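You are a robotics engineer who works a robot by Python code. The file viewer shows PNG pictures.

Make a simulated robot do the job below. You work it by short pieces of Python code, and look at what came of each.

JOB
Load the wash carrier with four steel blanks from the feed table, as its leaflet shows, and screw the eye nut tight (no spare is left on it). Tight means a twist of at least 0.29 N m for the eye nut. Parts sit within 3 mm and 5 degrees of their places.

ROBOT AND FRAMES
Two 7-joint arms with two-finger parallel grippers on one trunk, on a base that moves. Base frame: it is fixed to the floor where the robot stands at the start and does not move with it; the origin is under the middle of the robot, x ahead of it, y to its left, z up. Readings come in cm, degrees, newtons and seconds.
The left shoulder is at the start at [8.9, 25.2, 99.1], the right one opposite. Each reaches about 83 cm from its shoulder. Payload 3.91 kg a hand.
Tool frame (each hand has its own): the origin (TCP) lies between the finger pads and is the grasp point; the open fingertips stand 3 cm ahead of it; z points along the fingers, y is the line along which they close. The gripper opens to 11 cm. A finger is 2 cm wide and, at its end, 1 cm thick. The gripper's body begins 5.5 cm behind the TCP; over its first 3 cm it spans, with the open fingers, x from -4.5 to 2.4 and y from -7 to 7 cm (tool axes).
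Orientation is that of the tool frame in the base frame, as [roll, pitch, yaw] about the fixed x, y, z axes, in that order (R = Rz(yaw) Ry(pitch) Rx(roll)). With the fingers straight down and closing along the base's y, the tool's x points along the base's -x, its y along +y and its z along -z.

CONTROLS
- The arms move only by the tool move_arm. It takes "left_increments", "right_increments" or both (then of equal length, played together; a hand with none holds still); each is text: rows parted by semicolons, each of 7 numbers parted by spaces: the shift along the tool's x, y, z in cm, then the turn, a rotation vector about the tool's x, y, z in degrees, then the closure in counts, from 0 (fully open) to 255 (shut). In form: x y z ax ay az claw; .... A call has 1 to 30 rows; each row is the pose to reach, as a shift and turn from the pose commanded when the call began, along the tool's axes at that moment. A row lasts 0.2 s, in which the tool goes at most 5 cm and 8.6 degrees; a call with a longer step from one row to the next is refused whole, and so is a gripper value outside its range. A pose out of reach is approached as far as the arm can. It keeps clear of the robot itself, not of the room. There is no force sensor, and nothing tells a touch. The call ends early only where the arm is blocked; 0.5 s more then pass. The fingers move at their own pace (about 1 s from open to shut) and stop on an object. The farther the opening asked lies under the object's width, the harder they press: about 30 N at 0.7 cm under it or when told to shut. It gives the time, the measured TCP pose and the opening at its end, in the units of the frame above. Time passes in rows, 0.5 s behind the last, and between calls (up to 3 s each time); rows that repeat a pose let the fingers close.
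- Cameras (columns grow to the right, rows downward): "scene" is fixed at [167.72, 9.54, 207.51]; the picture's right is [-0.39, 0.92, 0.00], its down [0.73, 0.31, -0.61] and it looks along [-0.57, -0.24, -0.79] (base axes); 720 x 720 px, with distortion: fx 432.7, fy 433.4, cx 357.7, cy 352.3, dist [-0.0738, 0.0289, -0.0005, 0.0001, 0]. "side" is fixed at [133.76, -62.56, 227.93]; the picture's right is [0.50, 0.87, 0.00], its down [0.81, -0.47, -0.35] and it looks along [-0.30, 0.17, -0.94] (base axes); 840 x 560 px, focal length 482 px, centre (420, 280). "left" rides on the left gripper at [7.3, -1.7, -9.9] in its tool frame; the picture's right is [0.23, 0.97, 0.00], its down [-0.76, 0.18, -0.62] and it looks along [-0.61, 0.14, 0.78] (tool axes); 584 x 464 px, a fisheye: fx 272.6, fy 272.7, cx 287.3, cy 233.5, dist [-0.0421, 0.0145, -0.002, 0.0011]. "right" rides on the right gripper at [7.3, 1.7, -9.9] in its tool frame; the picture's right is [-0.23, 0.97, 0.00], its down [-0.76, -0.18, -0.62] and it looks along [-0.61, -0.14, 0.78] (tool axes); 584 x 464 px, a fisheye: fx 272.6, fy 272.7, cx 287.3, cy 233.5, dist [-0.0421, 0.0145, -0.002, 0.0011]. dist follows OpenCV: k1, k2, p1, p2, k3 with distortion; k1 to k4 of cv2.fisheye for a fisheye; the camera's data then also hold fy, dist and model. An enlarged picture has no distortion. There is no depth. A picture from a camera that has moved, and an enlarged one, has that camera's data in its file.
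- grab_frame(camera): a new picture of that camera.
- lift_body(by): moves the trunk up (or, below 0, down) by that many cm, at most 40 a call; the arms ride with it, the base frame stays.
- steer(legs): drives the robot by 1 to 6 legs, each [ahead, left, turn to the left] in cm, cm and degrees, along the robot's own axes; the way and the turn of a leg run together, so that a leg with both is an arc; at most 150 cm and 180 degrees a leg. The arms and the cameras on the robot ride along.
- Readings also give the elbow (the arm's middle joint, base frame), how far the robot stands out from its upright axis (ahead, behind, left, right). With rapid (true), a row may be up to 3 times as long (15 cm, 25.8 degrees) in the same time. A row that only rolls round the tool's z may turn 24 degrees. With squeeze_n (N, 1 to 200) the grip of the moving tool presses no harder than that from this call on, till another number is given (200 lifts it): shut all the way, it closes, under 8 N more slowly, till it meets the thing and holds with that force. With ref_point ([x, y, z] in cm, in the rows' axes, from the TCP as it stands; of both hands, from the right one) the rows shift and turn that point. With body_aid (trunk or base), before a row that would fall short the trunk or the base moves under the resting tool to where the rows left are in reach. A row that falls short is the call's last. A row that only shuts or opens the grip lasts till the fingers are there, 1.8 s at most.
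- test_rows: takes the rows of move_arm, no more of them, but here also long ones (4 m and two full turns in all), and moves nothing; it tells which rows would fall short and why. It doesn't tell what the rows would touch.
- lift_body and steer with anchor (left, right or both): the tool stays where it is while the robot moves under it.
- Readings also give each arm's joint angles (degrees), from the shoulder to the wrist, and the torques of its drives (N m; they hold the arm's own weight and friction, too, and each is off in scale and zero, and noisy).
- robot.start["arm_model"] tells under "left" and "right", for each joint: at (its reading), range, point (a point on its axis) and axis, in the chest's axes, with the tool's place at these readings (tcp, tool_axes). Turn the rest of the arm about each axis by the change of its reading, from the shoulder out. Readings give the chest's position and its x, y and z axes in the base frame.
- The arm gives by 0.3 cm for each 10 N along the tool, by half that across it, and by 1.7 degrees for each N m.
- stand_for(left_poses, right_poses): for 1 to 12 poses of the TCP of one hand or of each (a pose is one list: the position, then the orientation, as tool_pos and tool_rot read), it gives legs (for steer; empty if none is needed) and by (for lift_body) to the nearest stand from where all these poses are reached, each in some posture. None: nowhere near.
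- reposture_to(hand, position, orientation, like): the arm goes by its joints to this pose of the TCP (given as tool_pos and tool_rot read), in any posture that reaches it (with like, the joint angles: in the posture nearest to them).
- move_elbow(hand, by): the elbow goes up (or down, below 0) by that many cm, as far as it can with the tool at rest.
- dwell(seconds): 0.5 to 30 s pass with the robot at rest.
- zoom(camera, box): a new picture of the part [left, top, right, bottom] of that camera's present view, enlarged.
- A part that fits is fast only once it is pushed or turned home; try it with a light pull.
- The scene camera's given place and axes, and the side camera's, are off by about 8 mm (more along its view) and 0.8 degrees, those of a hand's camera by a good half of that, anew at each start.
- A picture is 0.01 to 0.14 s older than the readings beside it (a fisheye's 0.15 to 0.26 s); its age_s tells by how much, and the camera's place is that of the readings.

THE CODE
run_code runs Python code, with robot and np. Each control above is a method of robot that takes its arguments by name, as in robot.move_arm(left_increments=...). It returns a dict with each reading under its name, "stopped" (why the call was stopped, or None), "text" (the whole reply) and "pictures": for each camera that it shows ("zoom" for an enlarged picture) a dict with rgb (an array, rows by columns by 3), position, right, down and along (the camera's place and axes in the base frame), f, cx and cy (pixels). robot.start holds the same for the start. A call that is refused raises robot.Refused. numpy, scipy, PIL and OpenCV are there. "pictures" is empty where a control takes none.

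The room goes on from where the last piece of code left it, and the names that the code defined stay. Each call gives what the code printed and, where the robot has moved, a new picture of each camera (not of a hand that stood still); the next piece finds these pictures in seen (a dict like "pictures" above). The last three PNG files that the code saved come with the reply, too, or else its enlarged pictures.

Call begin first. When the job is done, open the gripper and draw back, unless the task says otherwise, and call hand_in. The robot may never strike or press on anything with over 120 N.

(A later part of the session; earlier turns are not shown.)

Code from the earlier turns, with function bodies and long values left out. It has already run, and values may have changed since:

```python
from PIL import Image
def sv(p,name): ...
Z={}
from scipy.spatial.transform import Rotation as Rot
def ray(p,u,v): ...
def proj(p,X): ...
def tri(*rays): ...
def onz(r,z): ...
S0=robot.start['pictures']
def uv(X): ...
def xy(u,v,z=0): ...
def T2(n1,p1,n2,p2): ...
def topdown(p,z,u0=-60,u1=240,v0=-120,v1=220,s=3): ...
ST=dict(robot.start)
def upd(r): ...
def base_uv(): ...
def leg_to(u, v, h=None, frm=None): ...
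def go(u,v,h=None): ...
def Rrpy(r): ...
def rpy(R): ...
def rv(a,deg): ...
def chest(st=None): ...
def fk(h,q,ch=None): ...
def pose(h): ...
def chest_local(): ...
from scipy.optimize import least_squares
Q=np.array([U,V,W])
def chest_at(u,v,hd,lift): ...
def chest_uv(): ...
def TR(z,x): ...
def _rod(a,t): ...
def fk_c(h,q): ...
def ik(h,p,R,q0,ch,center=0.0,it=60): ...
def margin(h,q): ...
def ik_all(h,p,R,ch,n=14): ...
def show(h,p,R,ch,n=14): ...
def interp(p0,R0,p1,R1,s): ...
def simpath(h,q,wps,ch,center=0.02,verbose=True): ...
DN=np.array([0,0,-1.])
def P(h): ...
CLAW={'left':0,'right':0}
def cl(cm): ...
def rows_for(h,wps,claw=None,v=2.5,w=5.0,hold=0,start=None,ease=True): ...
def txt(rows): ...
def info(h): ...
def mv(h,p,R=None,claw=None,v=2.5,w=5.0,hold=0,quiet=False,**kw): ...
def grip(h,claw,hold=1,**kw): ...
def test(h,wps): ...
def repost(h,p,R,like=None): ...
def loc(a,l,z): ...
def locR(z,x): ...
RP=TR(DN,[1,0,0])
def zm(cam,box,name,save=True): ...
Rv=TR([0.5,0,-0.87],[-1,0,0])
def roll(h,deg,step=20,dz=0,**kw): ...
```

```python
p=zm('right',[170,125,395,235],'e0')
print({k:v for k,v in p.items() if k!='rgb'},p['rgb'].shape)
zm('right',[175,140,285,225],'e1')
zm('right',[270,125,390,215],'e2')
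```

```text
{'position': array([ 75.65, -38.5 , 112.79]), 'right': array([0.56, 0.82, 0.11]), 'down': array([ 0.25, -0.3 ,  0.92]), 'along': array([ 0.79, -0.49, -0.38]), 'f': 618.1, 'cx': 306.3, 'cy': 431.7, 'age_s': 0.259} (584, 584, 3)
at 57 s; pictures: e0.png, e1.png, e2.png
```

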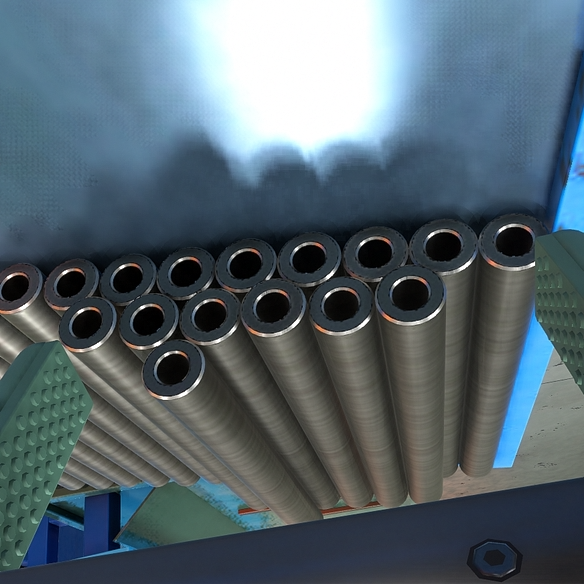

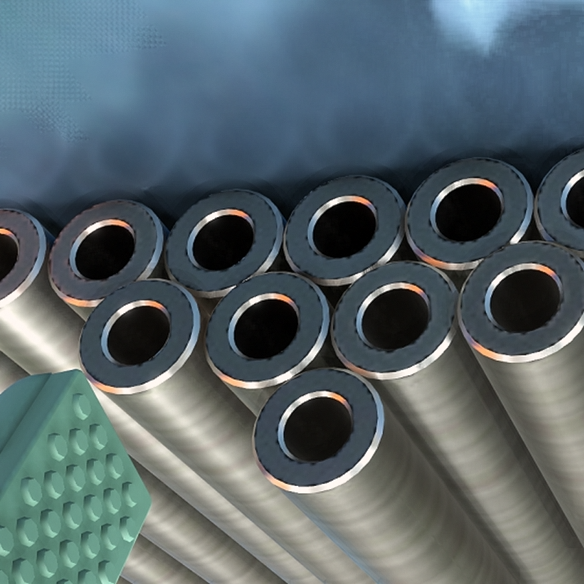

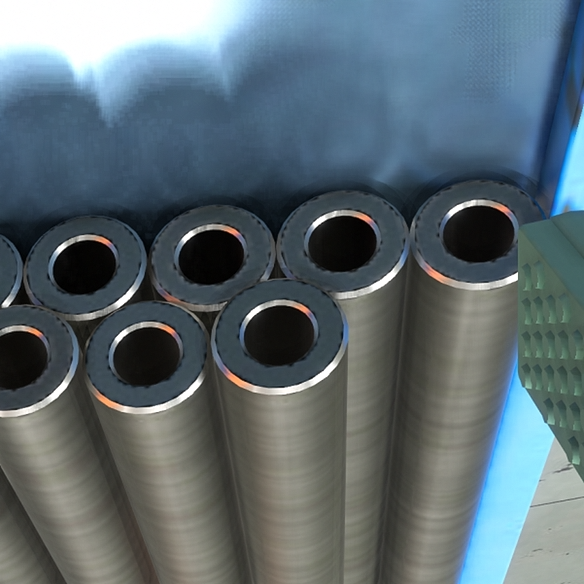

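```python
CAMPOS={'right':np.array([7.3,1.7,-9.9]),'left':np.array([7.3,-1.7,-9.9])}
def zat(cam,X,half,name,save=True):
    # zoom round a uv point, half = half-size in cm
    p=robot.grab_frame(camera=cam)['pictures'][cam]
    Xb=Q.T@np.array(X,float); c=proj(p,Xb)[0]; d=np.linalg.norm(Xb-p['position']); s=max(p['f']*half/d,20)
    H,Wd=p['rgb'].shape[:2]
    box=[max(0,c[0]-s),max(0,c[1]-s),min(Wd,c[0]+s),min(H,c[1]+s)]
    z=zm(cam,box,name,save); z['cam']=cam
    if cam in CAMPOS: z['tool']=pose(cam)
    return z
for n in('e0','e1','e2'): Z[n]['cam']='right'; Z[n]['tool']=pose('right')
def look(h,cam_pos,target,up,off=18):
    # tool pose such that the camera is at cam_pos and target lies 'off' degrees from tool z towards -x; tool x ~ up
    d=np.array(target,float)-cam_pos; R=TR(d,up)@rv([0,1,0],off)
    return np.array(cam_pos,float)-R@CAMPOS[h],R
tg=np.array([112,-11,98.])
views=[((88,-22,110),(-0.3,0.0,1)),((88,4,112),(0,0.3,1)),((92,-8,122),(-1,0,0.5)),((84,-8,112),(0,1,0.3))]
for cp,up in views:
    p,R=look('right',np.array(cp,float),tg,up); print(p,R[:,2],R[:,0],'wrist',p-19*R[:,2]); test('right',[(p,R)])
```

```text
[ 95.67 -17.3  101.44] [ 0.88  0.46 -0.12] [0.04 0.18 0.98] wrist [ 78.91 -25.98 103.63]
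right hand would fall short: row 1 (row 1: joint 1, 2 at its end (1 is at the shoulder); short by 8.2 cm and 113.0 degrees; no clear posture reaches the last pose from here; it does with the base 10.0 cm ahead and 0.0 to the left and the trunk moved by -15.0; with body_aid the robot looks for a place from which the rows are in reach)
[ 95.54  -0.15 103.05] [ 0.88 -0.44 -0.16] [0.26 0.17 0.95] wrist [ 78.78   8.29 106.03]
every row is in reach
[102.58  -9.94 115.8 ] [ 0.37 -0.16 -0.92] [-0.92 -0.17 -0.34] wrist [ 95.55  -6.97 133.2 ]
every row is in reach
[ 92.92 -12.4  104.56] [ 0.91  0.21 -0.36] [-0.08  0.94  0.32] wrist [ 75.66 -16.31 111.47]
right hand would fall short: row 1 (row 1: joint 1, 2 at its end (1 is at the shoulder); short by 2.7 cm and 41.0 degrees; the last pose is in reach with the trunk moved by -15.0 cm; with body_aid the robot looks for a place from which the rows are in reach)
at 57 s; pictures: scene, side
```

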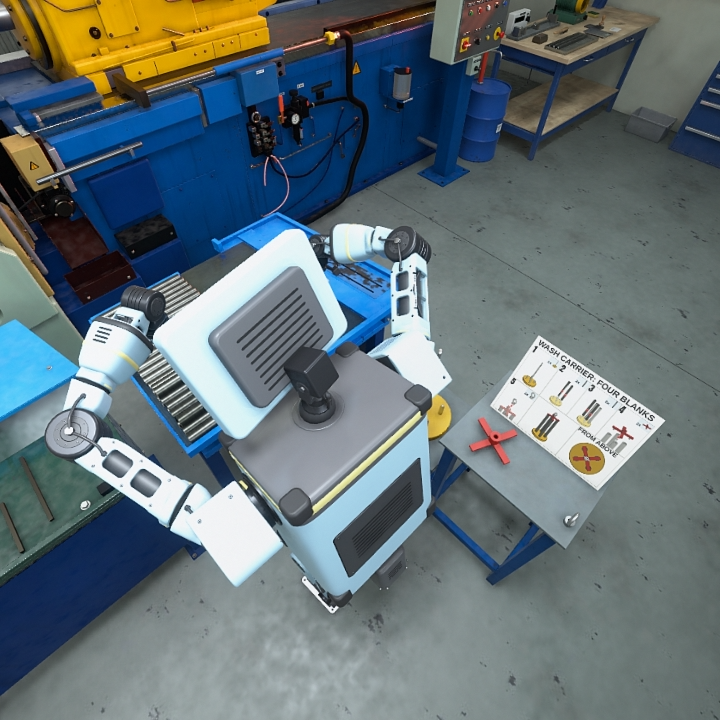

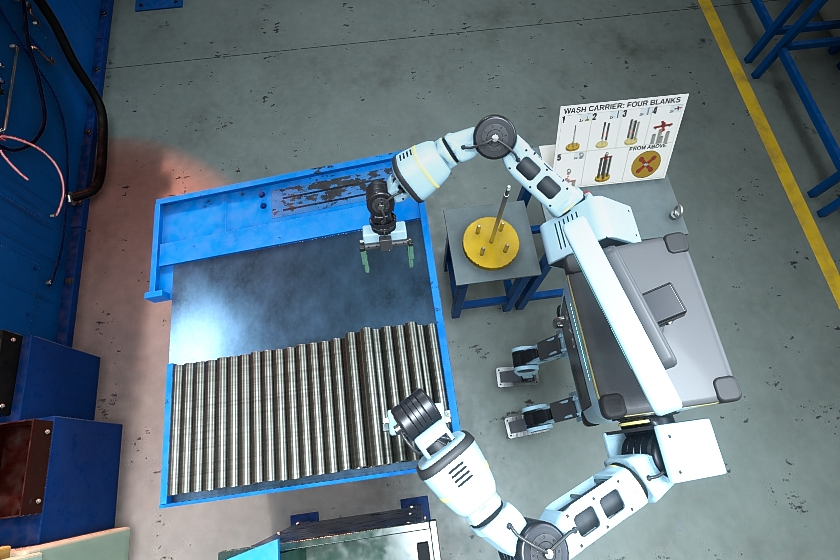

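```python
def lowest(p,R):
    pts=np.array([[x,y,z] for x in(-4.5,2.4) for y in(-7,7) for z in(-5.5,-9)]+[[x,y,3] for x in(-1,1) for y in(-6.5,6.5)]+[[10,y,z] for y in(-4,4) for z in(-8,-13)]+[[x,y,-19] for x in(-5,5) for y in(-5,5)])
    return (p+pts@R.T)[:,2].min()
views=[((90,-16,116),(-1,0,-0.5)),((90,2,116),(-1,0,-0.5)),((93,-8,124),(-1,0,0)),((88,-6,120),(0,1,0)),((90,-6,124),(0.5,0.3,1))]
VP=[]
for cp,up in views:
    p,R=look('right',np.array(cp,float),tg,up); print(p,R[:,2],R[:,0],'low',lowest(p,R)); VP.append((p,R))
test('right',VP)
```

```text
[101.53 -15.94 111.4 ] [ 0.53  0.19 -0.83] [-0.85  0.02 -0.53] low 107.27647481657291
[100.52  -3.73 112.73] [ 0.46 -0.45 -0.77] [-0.87 -0.03 -0.5 ] low 107.31905104924743
[103.   -10.51 117.08] [ 0.31 -0.11 -0.94] [-0.95 -0.04 -0.31] low 113.19218708027054
[ 94.92 -11.61 111.35] [ 0.73  0.16 -0.67] [-0.12  0.99  0.11] low 104.44893552007802
[ 94.36  -6.9  112.41] [ 0.84 -0.07 -0.53] [0.53 0.25 0.81] low 108.37333397618639
right hand would fall short: row 1, 5 (row 1: joint 1, 2 at its end (1 is at the shoulder); short by 1.5 cm and 2.0 degrees; another posture of the arm reaches the last pose; with body_aid the robot looks for a place from which the rows are in reach)
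at 57 s; pictures: scene, side
```

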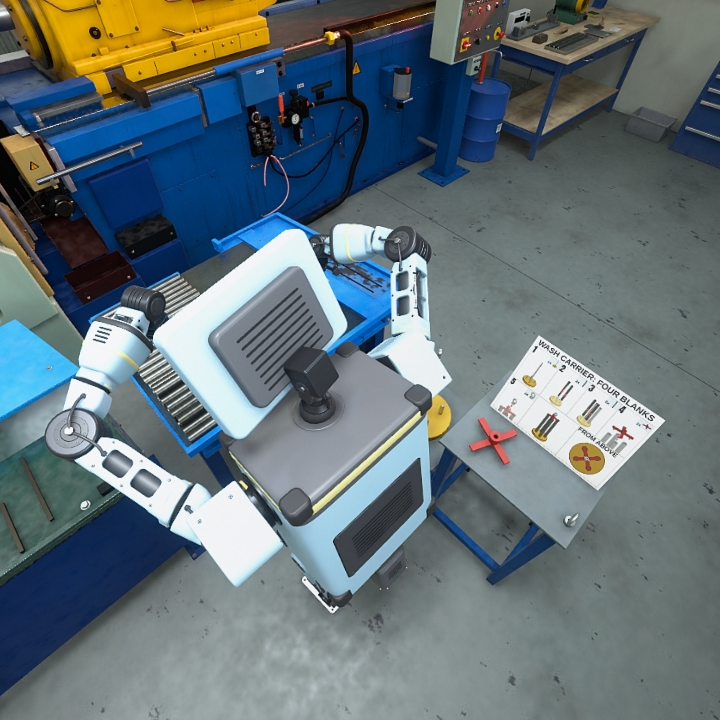

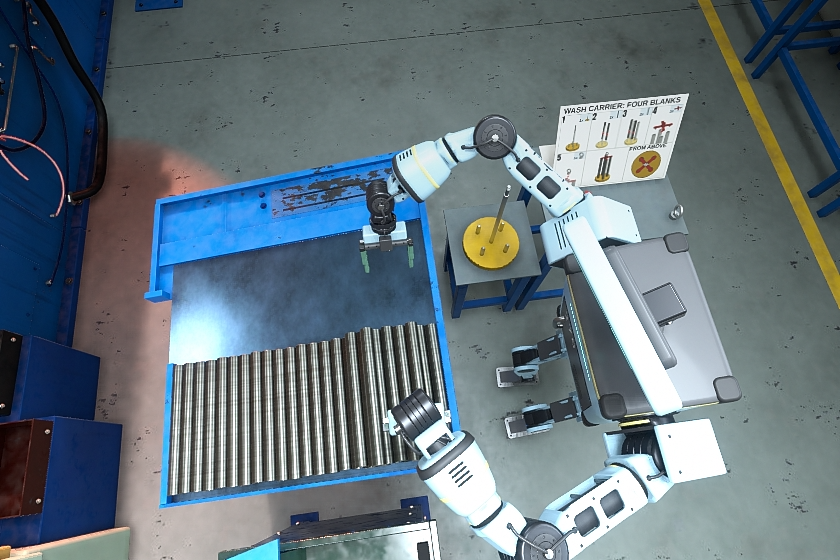

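```python
mv('right',(94,-2,122),Rv)
sol=ik('right',np.array([94,-2,122.]),Rv,[96,60,-80,88,-67,81,116],chest_uv(),center=0.2); print(sol[0],sol[1],sol[2][3])
repost('right',(94,-2,122),Rv,like=sol[0])
test('right',VP)
```

```text
right tcp [ 93.98  -2.03 122.07] z [ 0.5  -0.01 -0.87] x [-0.87  0.   -0.5 ] open 11.02 elb [ 78.  28. 142.] q [-17. 131.  25.  90. -25.  73.  99.]
[113.18  64.19 -78.8   90.03 -58.74  95.2  123.12] 8.582599262036088e-07 [ 74.13  24.91 127.48]
right tcp [ 93.88  -2.12 121.99] z [ 0.5   0.   -0.87] x [-0.87  0.   -0.5 ] open 11.02 elb [ 75.  25. 127.] q [109.  63. -74.  89. -60.  97. 124.]
right hand would fall short: row 5 (row 5: joint 3, 7 at its end (1 is at the shoulder); short by 4.4 cm and 68.0 degrees; another posture of the arm reaches the last pose; with body_aid the robot looks for a place from which the rows are in reach)
at 64 s; pictures: scene, right, side
```

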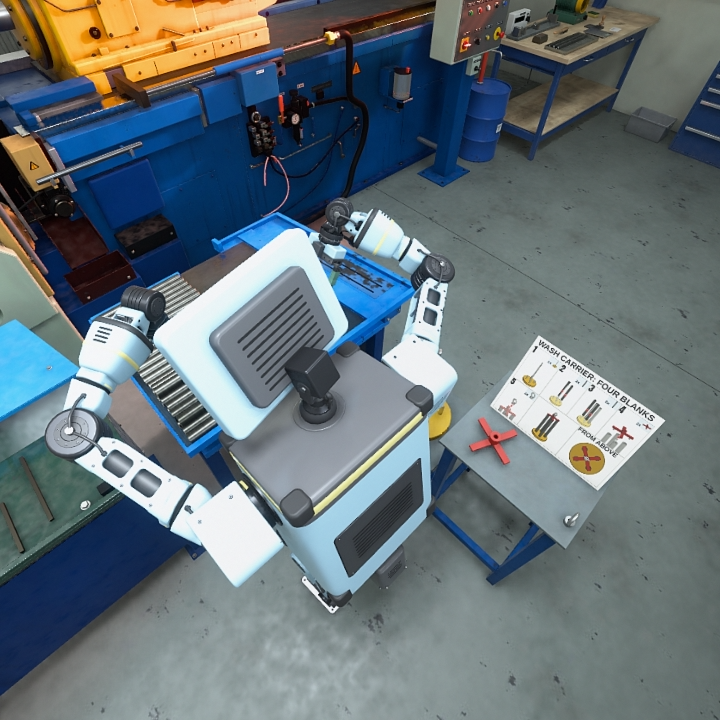

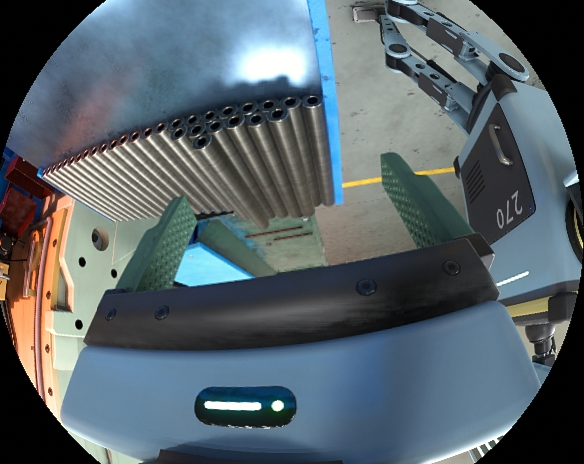

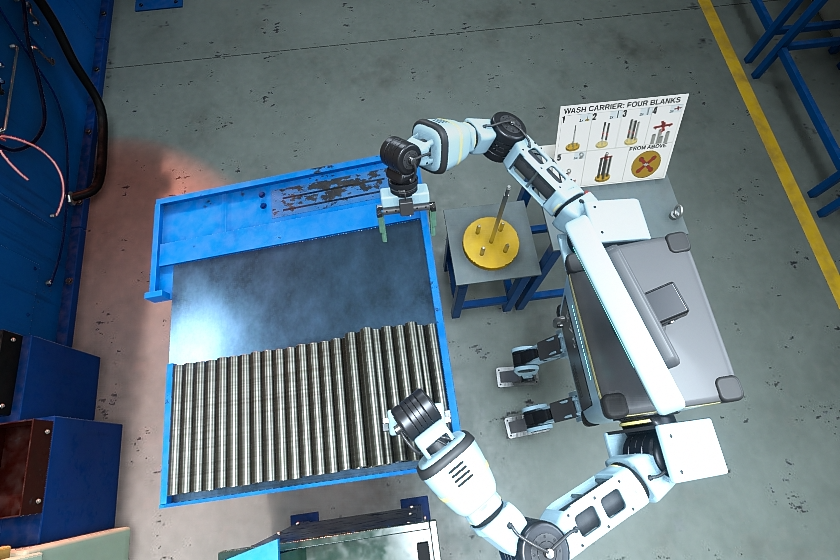

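```python
views=[((90,-16,116),(-1,0,-0.5)),((90,2,116),(-1,0,-0.5)),((93,-8,124),(-1,0,0)),((88,-6,121),(0,-1,0)),((89,-6,124),(0.5,-0.3,1))]
VP=[look('right',np.array(cp,float),tg,up) for cp,up in views]
print([round(lowest(*x),1) for x in VP])
r=test('right',VP)
if 'every row' in r['text']:
    for i,(p,R) in enumerate(VP):
        mv('right',p,R,hold=2); zat('right',tg,14,'ev%d'%i,save=False)
    im=np.concatenate([np.concatenate([Z['ev%d'%i]['rgb'] for i in (0,1,2)],1),np.concatenate([Z[n]['rgb'] for n in ('ev3','ev4','e0')],1)],0)
    Image.fromarray(im).save('all.png')
```

```text
[np.float64(107.3), np.float64(107.3), np.float64(113.2), np.float64(107.0), np.float64(109.9)]
every row is in reach
right tcp [101.59 -15.83 111.51] z [ 0.53  0.18 -0.83] x [-0.85  0.02 -0.53] open 11.02 elb [ 89.  11. 124.] q [103.  29. -81.  40. -63. 100. 103.]
right tcp [100.54  -3.74 112.74] z [ 0.46 -0.45 -0.77] x [-0.87 -0.03 -0.5 ] open 11.02 elb [ 72.  29. 123.] q [ 98.  71. -78. 117. -88.  57. 141.]
right tcp [102.96 -10.43 117.02] z [ 0.32 -0.1  -0.94] x [-0.95 -0.04 -0.31] open 11.02 elb [ 81.  16. 128.] q [111.  46. -82.  84. -76.  88. 128.]
right tcp [ 97.9   -4.05 113.94] z [ 0.64 -0.45 -0.62] x [-0.32 -0.89  0.31] open 11.02 elb [ 71.  31. 122.] q [ 90.  77. -71. 112. -69.  49.  38.]
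right tcp [ 94.66  -4.71 112.95] z [ 0.83 -0.24 -0.5 ] x [ 0.44 -0.26  0.86] open 11.02 elb [ 72.  30. 120.] q [ 78.  72. -62.  93. -44.  64. -59.]
at 78 s; pictures: scene, right, side, all.png
```

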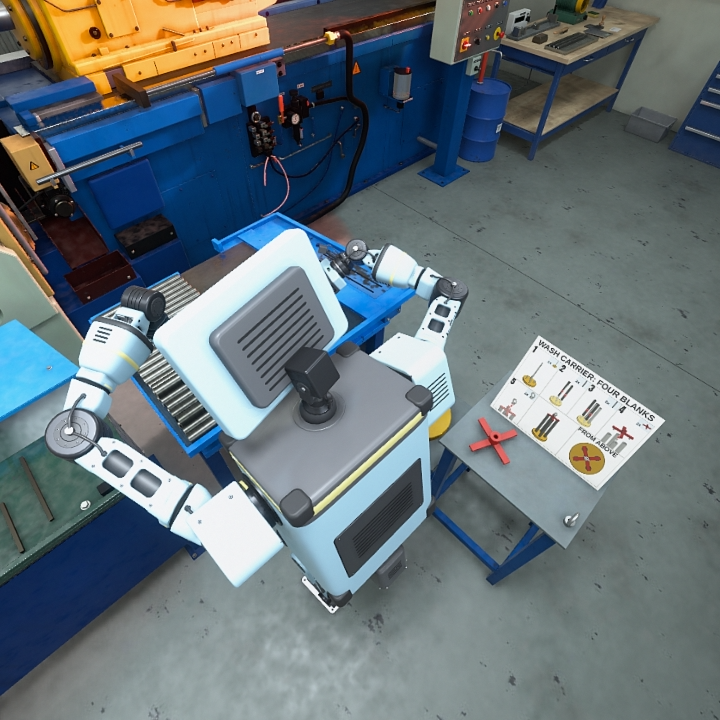

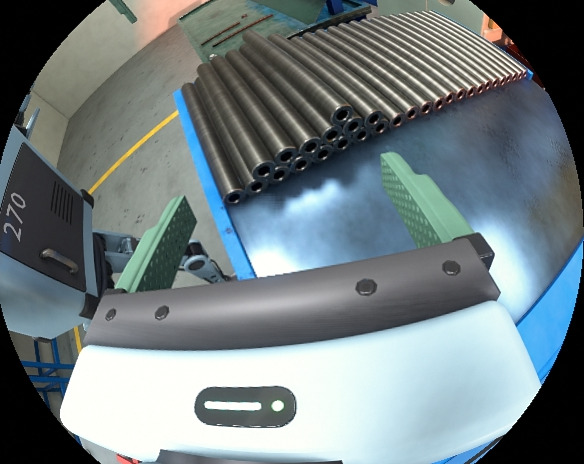

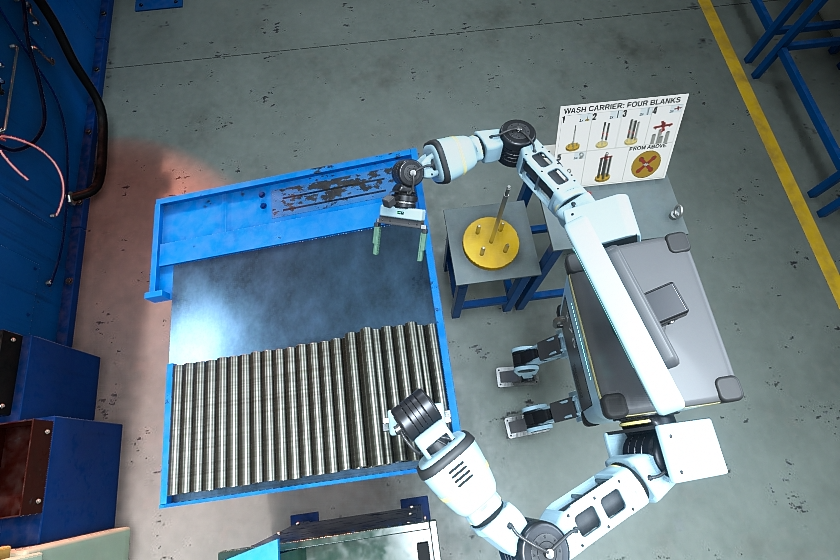

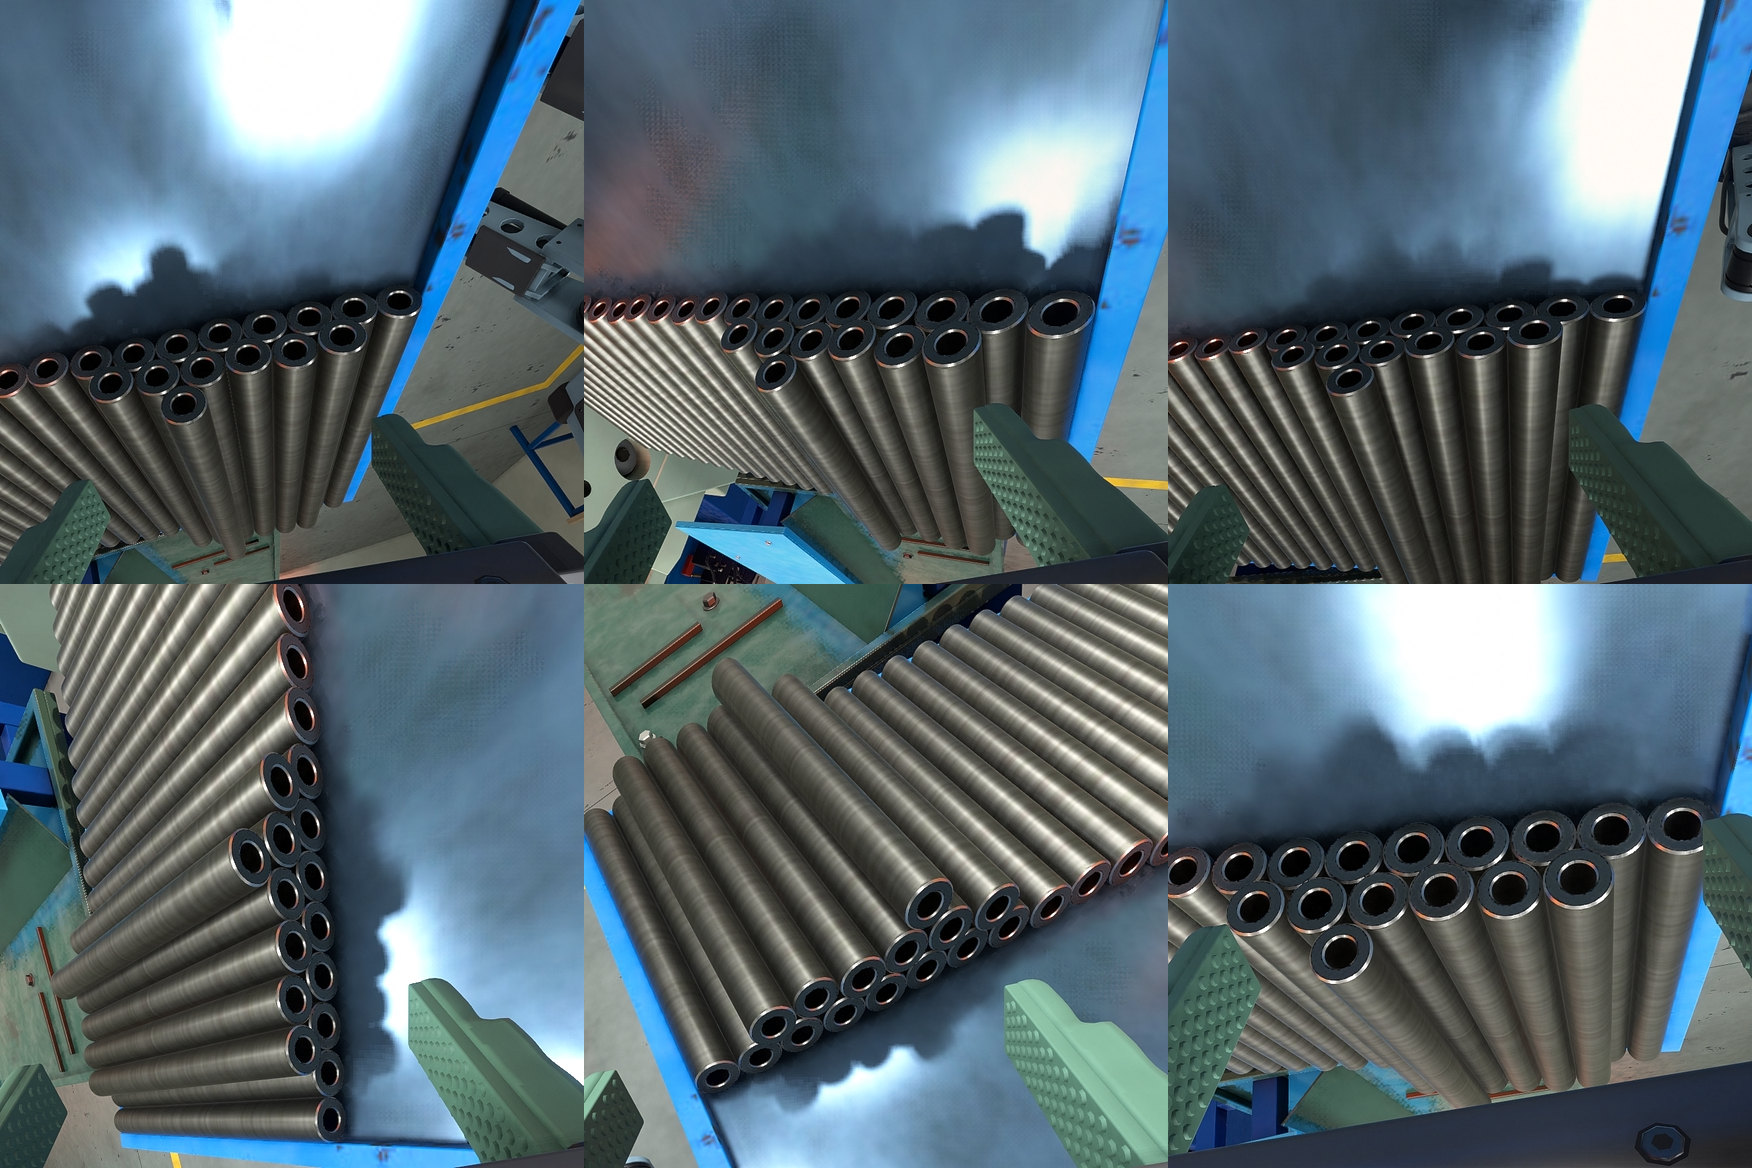

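```python
from scipy.ndimage import map_coordinates, gaussian_filter
from scipy.optimize import minimize
CAL={c:np.zeros(6) for c in('left','right','scene','side')}
def cor(p,cal=None):
    # corrected camera in the uv frame
    c=p['cam']; d=CAL[c] if cal is None else cal
    Rc=np.stack([p['right'],p['down'],p['along']],1); pos=np.array(p['position'],float)
    if c in CAMPOS:
        Rt=p['tool'][1]; pos=pos+Rt@d[:3]; Rc=Rt@Rot.from_rotvec(np.radians(d[3:])).as_matrix()@Rt.T@Rc
    else:
        pos=pos+d[:3]; Rc=Rot.from_rotvec(np.radians(d[3:])).as_matrix()@Rc
    Rc=Q@Rc; o=dict(p); o.update(position=Q@pos,right=Rc[:,0],down=Rc[:,1],along=Rc[:,2]); return o
def PJ(n,X): return proj(cor(Z[n]),X)
def RY(n,u,v): return ray(cor(Z[n]),u,v)
def T3(*obs): return tri(*[RY(n,*px) for n,px in obs])
def gray(n,s=0.7):
    return gaussian_filter(Z[n]['rgb'].astype(float).max(2),s)
def samp(g,px): return map_coordinates(g,[px[:,1],px[:,0]],order=1,mode='nearest')
def basis(nrm):
    nrm=np.array(nrm,float)/np.linalg.norm(nrm); a=np.cross(nrm,[0,0,1.]) if abs(nrm[2])<0.9 else np.cross(nrm,[0,1.,0]); a/=np.linalg.norm(a); return a,np.cross(nrm,a)
def fit_circle(n,C,nrm,radii,signs,rng_=0.5,dr=0.04,pw=0.6):
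    c=cor(Z[n]); g=gray(n); a,b=basis(nrm); t=np.linspace(0,2*np.pi,72,endpoint=False); e=np.outer(np.cos(t),a)+np.outer(np.sin(t),b)
    def sc(x):
        Cc=C+x[0]*a+x[1]*b; s=0
        for r,sg in zip(radii,signs):
            d=samp(g,proj(c,Cc+(r+dr)*e))-samp(g,proj(c,Cc+(r-dr)*e))
            d=np.abs(d) if sg==0 else np.maximum(d*sg,0)
            s+=np.mean(d**pw)
        return -s
    gr=np.arange(-rng_,rng_+1e-6,max(dr*1.2,rng_/10)); best=min(((sc((i,j)),i,j) for i in gr for j in gr))
    r=minimize(sc,best[1:],method='Nelder-Mead',options={'xatol':0.002,'fatol':1e-3,'initial_simplex':np.array(best[1:])+np.array([[0,0],[0.03,0],[0,0.03]])})
    Cc=C+r.x[0]*a+r.x[1]*b; return proj(c,Cc)[0],Cc,-r.fun
def radial(n,C,nrm,rs):
    c=cor(Z[n]); g=gray(n,0.4); a,b=basis(nrm); t=np.linspace(0,2*np.pi,90,endpoint=False); e=np.outer(np.cos(t),a)+np.outer(np.sin(t),b)
    return np.array([samp(g,proj(c,C+r*e)).mean() for r in rs])
m={'e0':dict(S1=(410,294),S2=(341,303),S3=(274,305),S4=(210,315),S5=(149,320),S6=(87,323),T=(173,368),B1=(514,240),B2=(443,246)),
'ev1':dict(S1=(369,342),S2=(317,345),S3=(266,339),S4=(228,342),S5=(189,338),S6=(155,336),T=(191,373),B1=(477,312),B2=(417,308)),
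'ev4':dict(S1=(188,440),S2=(231,412),S3=(278,393),S4=(321,364),S5=(364,341),S6=(413,323),T=(345,318),B1=(133,492),B2=(176,473)),
'ev0':dict(S1=(342,336),S2=(294,349),S3=(247,356),S4=(202,369),S5=(157,378),S6=(111,384),T=(183,406),B1=(398,300),B2=(353,307))}
PT={}
for k in m['e0']:
    PT[k],e=T3(*[(n,m[n][k]) for n in m]); print(k,PT[k],e)
px,C,s=fit_circle('e2',PT['S1'],[1,0,0],[0.9],[0],0.6); rs=np.arange(0.6,1.9,0.03)
print(np.c_[rs,radial('e2',C,[1,0,0],rs)].round(2).tolist())
```

```text
S1 [111.87  -4.27  95.62] [0.39, 0.32, 0.72, 0.28]
S2 [112.3   -7.82  95.09] [0.41, 0.32, 0.77, 0.32]
S3 [111.77 -11.36  94.77] [0.42, 0.43, 0.79, 0.2]
S4 [112.32 -14.96  94.18] [0.45, 0.36, 0.81, 0.31]
S5 [112.16 -18.43  93.8 ] [0.45, 0.5, 0.95, 0.25]
S6 [111.85 -21.95  93.31] [0.43, 0.36, 0.74, 0.26]
T [112.19 -17.15  97.04] [0.44, 0.4, 0.76, 0.24]
B1 [112.56   1.44  93.25] [0.36, 0.32, 0.68, 0.26]
B2 [112.43  -2.04  92.67] [0.33, 0.27, 0.62, 0.24]
[[0.6, 17.03], [0.63, 17.47], [0.66, 17.99], [0.69, 18.54], [0.72, 18.98], [0.75, 19.57], [0.78, 20.35], [0.81, 21.49], [0.84, 22.47], [0.87, 22.88], [0.9, 47.04], [0.93, 103.43], [0.96, 122.33], [0.99, 124.35], [1.02, 124.17], [1.05, 113.98], [1.08, 88.02], [1.11, 73.02], [1.14, 75.87], [1.17, 78.46], [1.2, 78.47], [1.23, 77.97], [1.26, 77.48], [1.29, 77.21], [1.32, 77.03], [1.35, 77.14], [1.38, 77.21], [1.41, 77.52], [1.44, 77.96], [1.47, 78.23], [1.5, 78.65], [1.53, 78.5], [1.56, 74.0], [1.59, 76.08], [1.62, 103.15], [1.65, 126.36], [1.68, 132.57], [1.71, 137.04], [1.74, 140.91], [1.77, 139.33], [1.8, 112.87], [1.83, 87.21], [1.86, 87.93], [1.89, 90.09]]
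at 78 s; pictures: none, as the robot has not moved
```

```python
OBS={}  # (pic,point)->px
for n in m:
    for k,px in m[n].items(): OBS[(n,k)]=np.array(px,float)
PSIG={}
def BA(cams=('right',),verbose=True,pose_noise=True):
    keys=sorted({k for _,k in OBS}); keys=[k for k in keys if sum(1 for (n,kk) in OBS if kk==k)>=2]
    pics=sorted({n for n,k in OBS if k in keys}); hp=[n for n in pics if Z[n]['cam'] in CAMPOS] if pose_noise else []
    grp={n:[k for (nn,k) in OBS if nn==n and k in keys] for n in pics}
    for k in keys:
        if k not in PT: PT[k]=T3(*[(n,OBS[(n,kk)]) for (n,kk) in OBS if kk==k])[0]
    nc=len(cams)*6; npnt=3*len(keys)
    x0=np.r_[np.concatenate([CAL[c] for c in cams]),np.concatenate([PT[k] for k in keys]),np.zeros(6*len(hp))]
    def res(x,rep=False):
        cal=dict(CAL); 
        for i,c in enumerate(cams): cal[c]=x[6*i:6*i+6]
        pt={k:x[nc+3*i:nc+3*i+3] for i,k in enumerate(keys)}; out=[]
        for n in pics:
            d=cal[Z[n]['cam']].copy()
            if n in hp: j=nc+npnt+6*hp.index(n); d=d+x[j:j+6]; out.append(x[j:j+6]/np.array([.04,.04,.04,.07,.07,.07]))
            e=proj(cor(Z[n],d),np.array([pt[k] for k in grp[n]]))-np.array([OBS[(n,k)] for k in grp[n]])
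            out.append(e.ravel()/PSIG.get(n,0.7))
            if rep: print(n,'rms px',np.sqrt((e**2).mean()).round(2),'max',np.abs(e).max().round(2),('dpose',x[j:j+6]) if n in hp else '')
        for c in cams: out.append(cal[c]/(np.array([.4,.4,.4,.4,.4,.4]) if c in CAMPOS else np.array([1,1,1,.8,.8,.8])))
        return np.concatenate(out)
    r=least_squares(res,x0,loss='soft_l1',f_scale=2.0)
    for i,c in enumerate(cams): CAL[c]=r.x[6*i:6*i+6]
    for i,k in enumerate(keys): PT[k]=r.x[nc+3*i:nc+3*i+3]
    if verbose:
        res(r.x,True); sd=np.sqrt(np.diag(np.linalg.inv(r.jac.T@r.jac)))
        for i,c in enumerate(cams): print(c,CAL[c],'sd',sd[6*i:6*i+6])
        for i,k in enumerate(keys): print(k,PT[k],'sd',sd[nc+3*i:nc+3*i+3])
BA(verbose=False,pose_noise=False); print(CAL['right'])
for it in range(2):
    for n in ['e0','ev0','ev1','ev2','ev3','ev4']:
        for k in m['e0']:
            if k=='B2' and n in('ev2','ev3'): continue
            OBS[(n,k)]=fit_circle(n,PT[k],[1,0,0],[1.07,1.61],[-1,1],0.35)[0]
    BA(verbose=it==1)
```

```text
[-0.02  0.05 -0.68  0.19 -0.39 -1.58]
e0 rms px 0.37 max 1.04 ('dpose', array([-0.01,  0.03, -0.1 , -0.02, -0.07, -0.05]))
ev0 rms px 0.29 max 0.66 ('dpose', array([ 0.02, -0.01,  0.01,  0.03,  0.04, -0.06]))
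ev1 rms px 0.26 max 0.65 ('dpose', array([-0.  ,  0.  ,  0.03, -0.02,  0.01, -0.  ]))
ev2 rms px 0.27 max 0.68 ('dpose', array([-0.02, -0.02,  0.02,  0.05, -0.03, -0.02]))
ev3 rms px 0.22 max 0.5 ('dpose', array([ 0.02,  0.03, -0.01, -0.08,  0.05,  0.01]))
ev4 rms px 0.37 max 0.85 ('dpose', array([-0.  , -0.03,  0.01,  0.03, -0.  ,  0.12]))
right [-0.13  0.1  -0.46 -0.07 -0.26 -0.9 ] sd [0.14 0.12 0.23 0.2  0.19 0.37]
B1 [111.82   1.56  93.98] sd [0.13 0.09 0.13]
B2 [111.69  -1.96  93.54] sd [0.13 0.07 0.13]
S1 [111.19  -4.09  96.3 ] sd [0.11 0.06 0.11]
S2 [111.7   -7.57  95.82] sd [0.11 0.04 0.11]
S3 [111.36 -11.1   95.36] sd [0.11 0.04 0.11]
S4 [111.77 -14.6   94.88] sd [0.11 0.06 0.12]
S5 [111.76 -18.13  94.42] sd [0.12 0.08 0.13]
S6 [111.59 -21.66  93.94] sd [0.13 0.11 0.15]
T [111.76 -16.78  97.65] sd [0.12 0.07 0.12]
at 78 s; pictures: none, as the robot has not moved
```

```python
for n in ('c_sc','s_sc','n_sc','t_sc','z1'): Z[n]['cam']='scene'
for n in ('c_si','s_si','z2','z3','z9'): Z[n]['cam']='side'
print('lid corner',uv(tri(ray(S0['scene'],81,372),ray(S0['side'],279,540))[0]))
print('bath corner',uv(tri(ray(S0['scene'],146,476),ray(S0['side'],436,521))[0]))
tg2=np.array([146.8,-11,96.])
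views=[((168,-8,116),(1,0,-0.5)),((166,6,116),(1,0,-0.5)),((164,-14,120),(1,0,0)),((168,-2,121),(0,1,0)),((168,-2,122),(0,-1,0))]
VL=[look('left',np.array(cp,float),tg2,up) for cp,up in views]
print([round(lowest(*x),1) for x in VL])
q=simpath('left',np.array(ST['left_joint angles']),VL,chest_uv())
r=test('left',VL)
```

```text
lid corner [160.44 -41.4   99.91]
bath corner [162.72  -3.91  87.58]
[np.float64(107.3), np.float64(106.2), np.float64(108.6), np.float64(105.6), np.float64(107.1)]
   [156.96 -10.74 111.01] [ 99.  53. -77.  83. 108. -79. -60.] m 16 e 0.0 elb [178.  19. 123.]
   [156.53  -1.   112.06] [ 92.  75. -73. 127.  78. -61. -27.] m 17 e 0.0 elb [185.  30. 123.]
   [154.07 -14.79 112.58] [ 103.   32.  -76.   55.  101. -101.  -63.] m 14 e 0.0 elb [169.  12. 125.]
   [162.68  -8.84 112.1 ] [ 94.  55. -71.  70. 121. -92.  16.] m 13 e 0.0 elb [179.  21. 122.]
   [158.92  -1.27 113.56] [111.  83. -95. 122.  99. -43. 172.] m 0 e 19.6 elb [186.  35. 125.]
every row is in reach
at 78 s; pictures: scene, side
```

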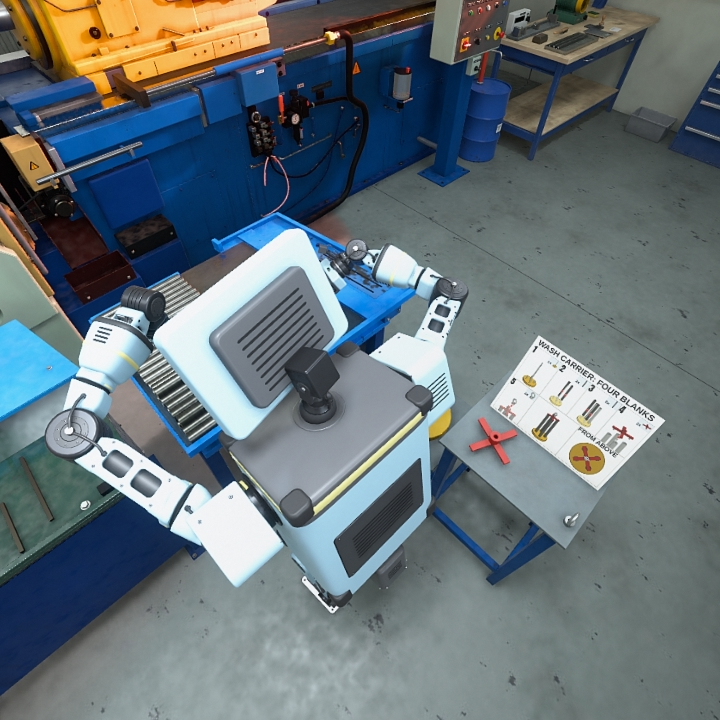

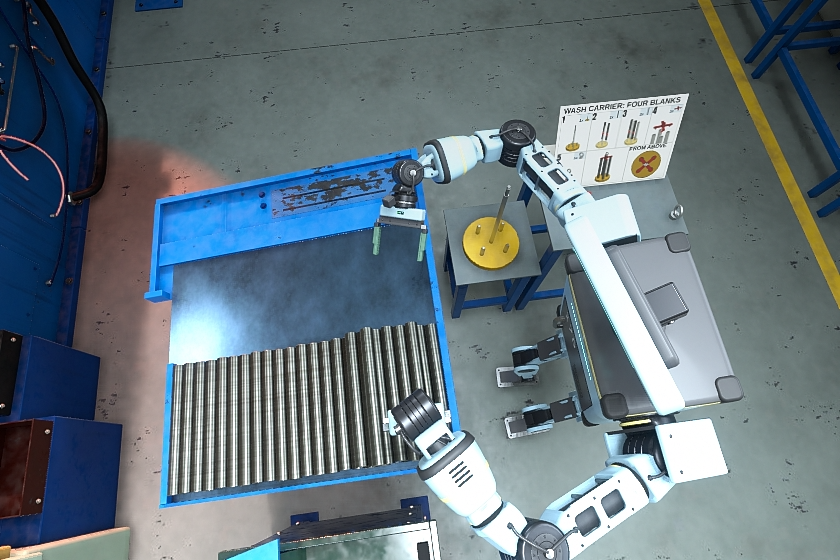

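```python
views=[((168,-8,116),(1,0,-0.5)),((166,6,116),(1,0,-0.5)),((164,-14,120),(1,0,0)),((168,-2,122),(0,1,0)),((169,-2,124),(-0.5,0.4,1))]
VL=[look('left',np.array(cp,float),tg2,up) for cp,up in views]
print([round(lowest(*x),1) for x in VL])
r=test('left',VL)
if 'every row' in r['text']:
    for i,(p,R) in enumerate(VL):
        mv('left',p,R,hold=2); zat('left',tg2,13,'fv%d'%i,save=False)
    im=np.concatenate([np.concatenate([Z['fv%d'%i]['rgb'] for i in (0,1,2)],1),np.concatenate([Z[n]['rgb'] for n in ('fv3','fv4','fv4')],1)],0)
    Image.fromarray(im).save('all.png')
```

```text
[np.float64(107.3), np.float64(106.2), np.float64(108.6), np.float64(106.5), np.float64(107.7)]
every row is in reach
left tcp [157.   -10.86 111.2 ] z [-0.47 -0.11 -0.88] x [ 0.88 -0.   -0.47] open 11.01 elb [178.  19. 123.] q [101.  53. -80.  82. 109. -79. -60.]
left tcp [156.32  -1.01 111.92] z [-0.32 -0.54 -0.78] x [ 0.91  0.03 -0.4 ] open 11.01 elb [185.  30. 124.] q [ 99.  76. -79. 128.  78. -60. -26.]
left tcp [154.29 -14.63 112.56] z [-0.3   0.12 -0.95] x [ 0.95  0.04 -0.3 ] open 11.01 elb [169.  12. 126.] q [107.  33. -84.  56. 108. -98. -64.]
left tcp [162.64  -8.79 113.08] z [-0.63  0.05 -0.77] x [0.03 1.   0.04] open 11.01 elb [179.  20. 124.] q [103.  56. -83.  70. 126. -89.  15.]
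left tcp [165.3   -4.26 112.29] z [-0.82 -0.16 -0.55] x [-0.57  0.32  0.76] open 11.01 elb [184.  29. 123.] q [ 99.  74. -87.  86. 144. -71.  78.]
at 92 s; pictures: scene, left, side, all.png
```

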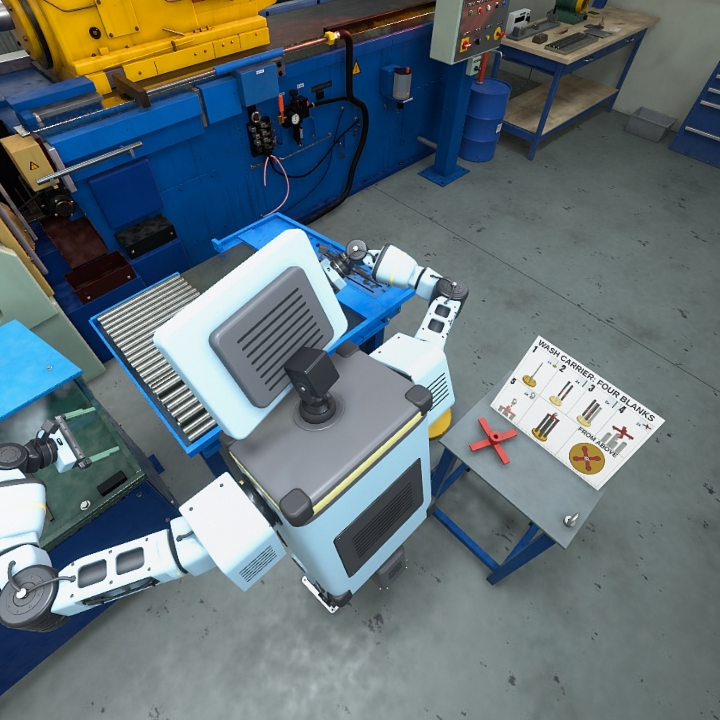

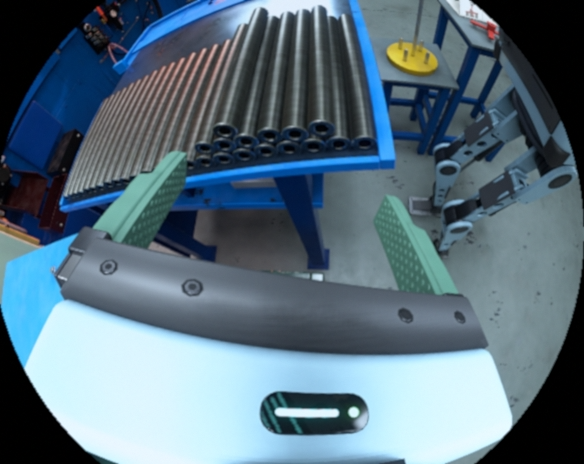

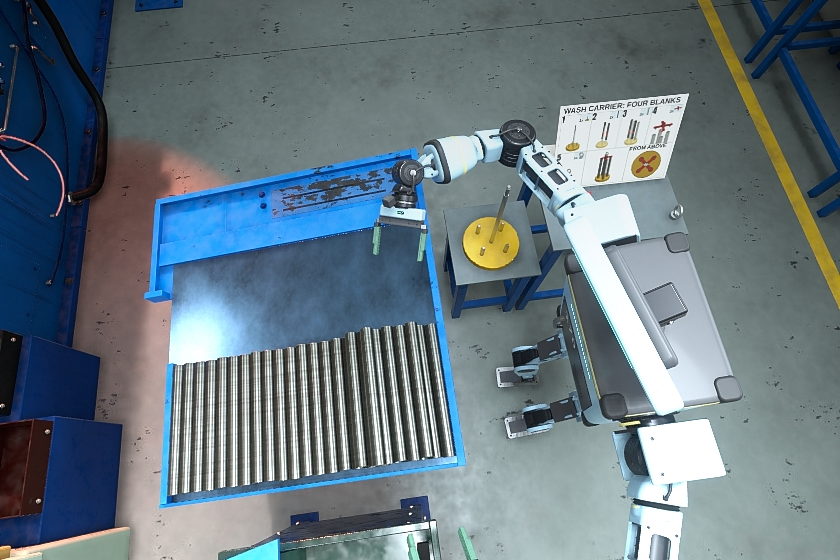

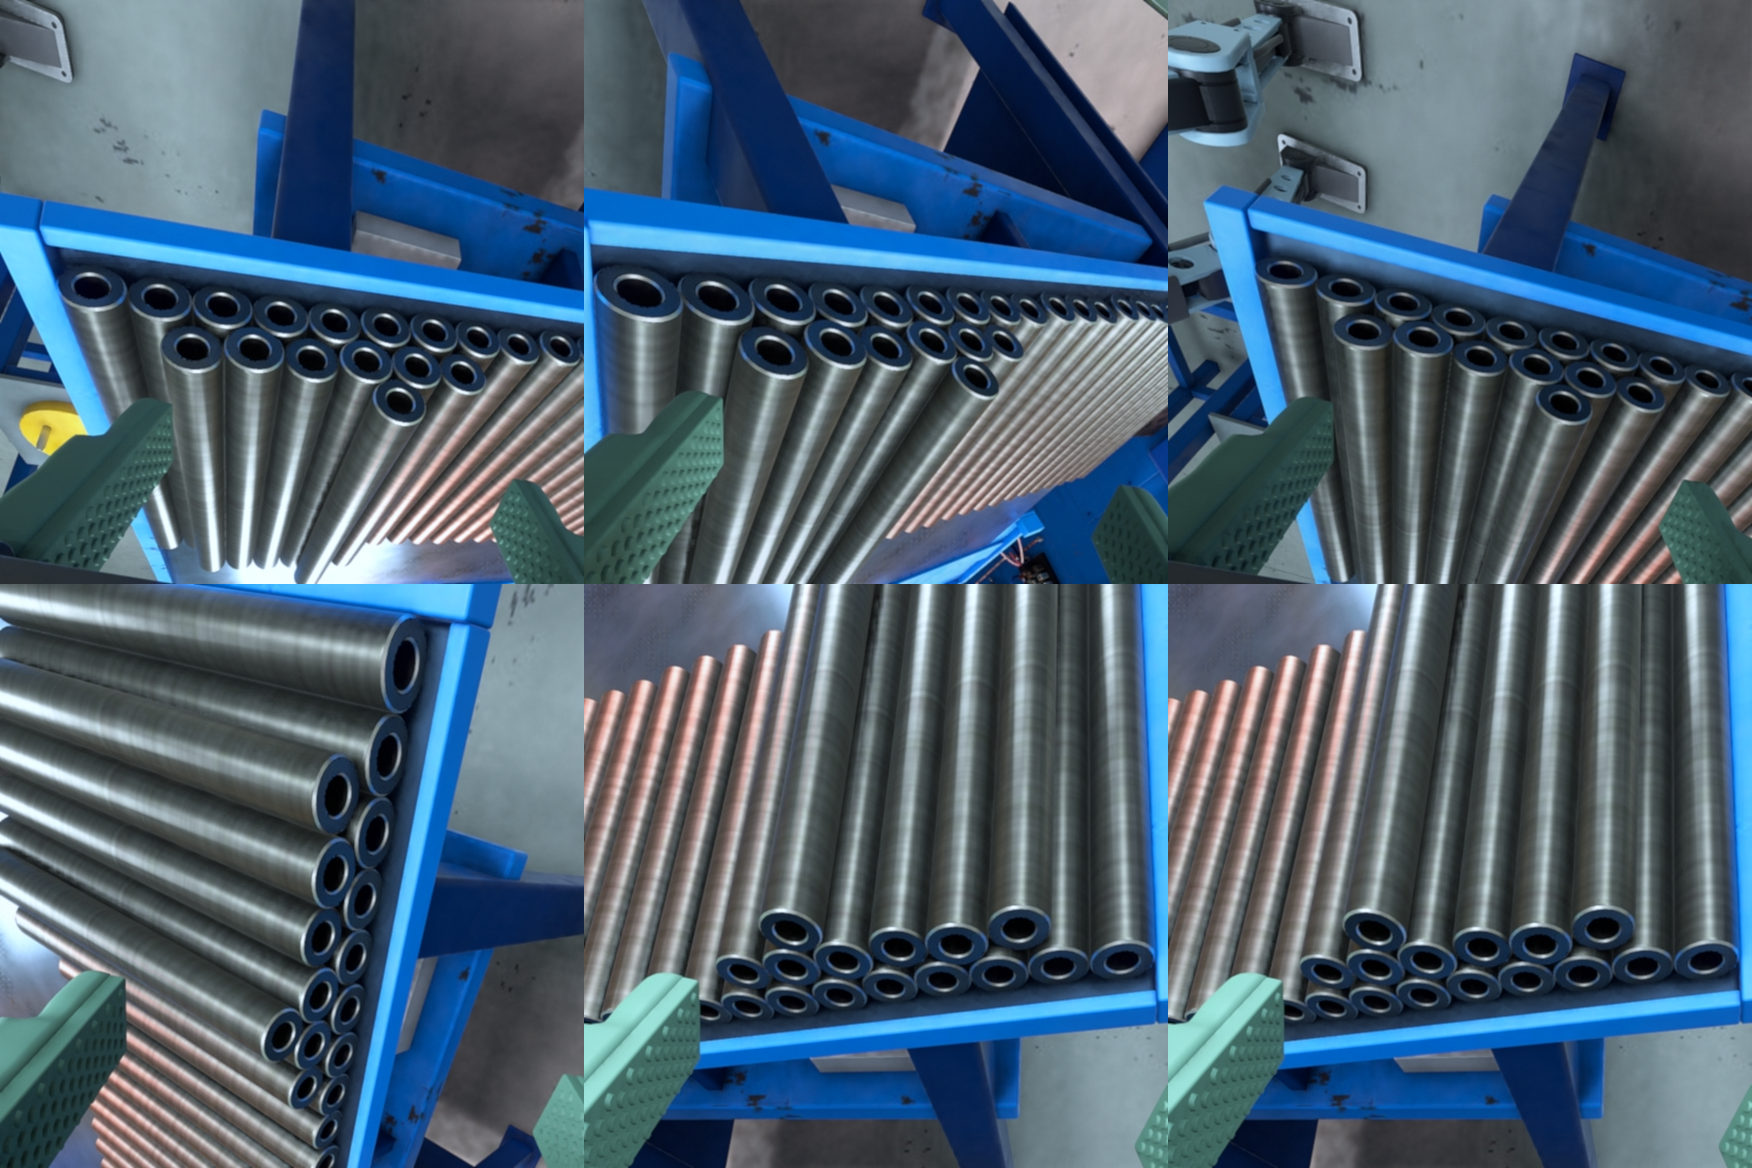

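```python
m2={'fv0':dict(B1=(92,287),B2=(159,297),S1=(192,347),S2=(254,347),S3=(310,358),S4=(365,359),S5=(416,367),S6=(462,374),T=(399,402)),
'fv1':dict(B1=(55,291),B2=(133,296),S1=(189,350),S2=(250,342),S3=(302,347),S4=(349,340),S5=(389,341),S6=(423,342),T=(392,378)),
'fv2':dict(B1=(118,271),B2=(177,288),S1=(195,329),S2=(255,336),S3=(311,356),S4=(369,365),S5=(422,379),S6=(471,394),T=(396,404)),
'fv3':dict(B1=(405,80),B2=(387,171),S1=(336,210),S2=(334,288),S3=(322,352),S4=(319,410),S5=(313,459),S6=(305,504),T=(283,450)),
'fv4':dict(B1=(538,375),B2=(475,381),S1=(436,344),S2=(373,359),S3=(314,362),S4=(260,377),S5=(208,383),S6=(159,387),T=(207,346))}
for n in m2:
    for k,px in m2[n].items(): OBS[(n,k+'f')]=np.array(px,float)
BA(('right','left'),verbose=False)
for n in m2:
    for k in m2[n]: OBS[(n,k+'f')]=fit_circle(n,PT[k+'f'],[1,0,0],[1.07,1.61],[-1,1],0.25)[0]
BA(('right','left'))
for k in m2['fv0']: print(k,PT[k+'f']-PT[k])
```

```text
e0 rms px 0.37 max 1.04 ('dpose', array([-0.01,  0.03, -0.1 , -0.02, -0.07, -0.05]))
ev0 rms px 0.29 max 0.66 ('dpose', array([ 0.02, -0.01,  0.01,  0.03,  0.04, -0.06]))
ev1 rms px 0.26 max 0.65 ('dpose', array([-0.  ,  0.  ,  0.03, -0.02,  0.01, -0.  ]))
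ev2 rms px 0.27 max 0.68 ('dpose', array([-0.02, -0.02,  0.02,  0.05, -0.03, -0.02]))
ev3 rms px 0.22 max 0.5 ('dpose', array([ 0.02,  0.03, -0.01, -0.08,  0.05,  0.01]))
ev4 rms px 0.37 max 0.85 ('dpose', array([-0.  , -0.03,  0.01,  0.03, -0.  ,  0.12]))
fv0 rms px 0.16 max 0.42 ('dpose', array([ 0.03, -0.01, -0.  ,  0.02,  0.05, -0.02]))
fv1 rms px 0.08 max 0.14 ('dpose', array([-0.01,  0.02,  0.  , -0.02, -0.01, -0.01]))
fv2 rms px 0.11 max 0.23 ('dpose', array([-0.03, -0.  ,  0.01, -0.01, -0.04, -0.01]))
fv3 rms px 0.16 max 0.36 ('dpose', array([ 0.01, -0.01,  0.02,  0.02,  0.02, -0.02]))
fv4 rms px 0.24 max 0.51 ('dpose', array([-0.  ,  0.  , -0.02, -0.01, -0.01,  0.06]))
right [-0.13  0.1  -0.46 -0.07 -0.26 -0.9 ] sd [0.14 0.12 0.23 0.2  0.19 0.37]
left [-0.53  0.2   0.01 -0.02  0.21 -0.03] sd [0.14 0.11 0.29 0.21 0.16 0.36]
B1 [111.82   1.56  93.98] sd [0.13 0.09 0.13]
B1f [147.83   1.77  94.02] sd [0.11 0.12 0.12]
B2 [111.69  -1.96  93.54] sd [0.13 0.07 0.13]
B2f [147.65  -1.69  93.5 ] sd [0.1  0.09 0.12]
S1 [111.19  -4.09  96.3 ] sd [0.11 0.06 0.11]
S1f [147.11  -3.85  96.26] sd [0.09 0.07 0.1 ]
S2 [111.7   -7.57  95.82] sd [0.11 0.04 0.11]
S2f [147.53  -7.32  95.74] sd [0.09 0.05 0.1 ]
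S3 [111.36 -11.1   95.36] sd [0.11 0.04 0.11]
S3f [147.14 -10.79  95.22] sd [0.09 0.05 0.11]
S4 [111.77 -14.6   94.88] sd [0.11 0.06 0.12]
S4f [147.46 -14.29  94.7 ] sd [0.1  0.07 0.12]
S5 [111.76 -18.13  94.42] sd [0.12 0.08 0.13]
S5f [147.39 -17.79  94.18] sd [0.11 0.1  0.13]
S6 [111.59 -21.66  93.94] sd [0.13 0.11 0.15]
S6f [147.17 -21.28  93.7 ] sd [0.12 0.14 0.15]
T [111.76 -16.78  97.65] sd [0.12 0.07 0.12]
Tf [147.41 -16.46  97.46] sd [0.1  0.09 0.11]
B1 [36.01  0.21  0.04]
B2 [35.96  0.27 -0.04]
S1 [35.92  0.24 -0.04]
S2 [35.83  0.25 -0.09]
S3 [35.78  0.31 -0.14]
S4 [35.69  0.31 -0.17]
S5 [35.63  0.34 -0.24]
S6 [35.57  0.38 -0.24]
T [35.66  0.32 -0.19]
at 92 s; pictures: none, as the robot has not moved
```

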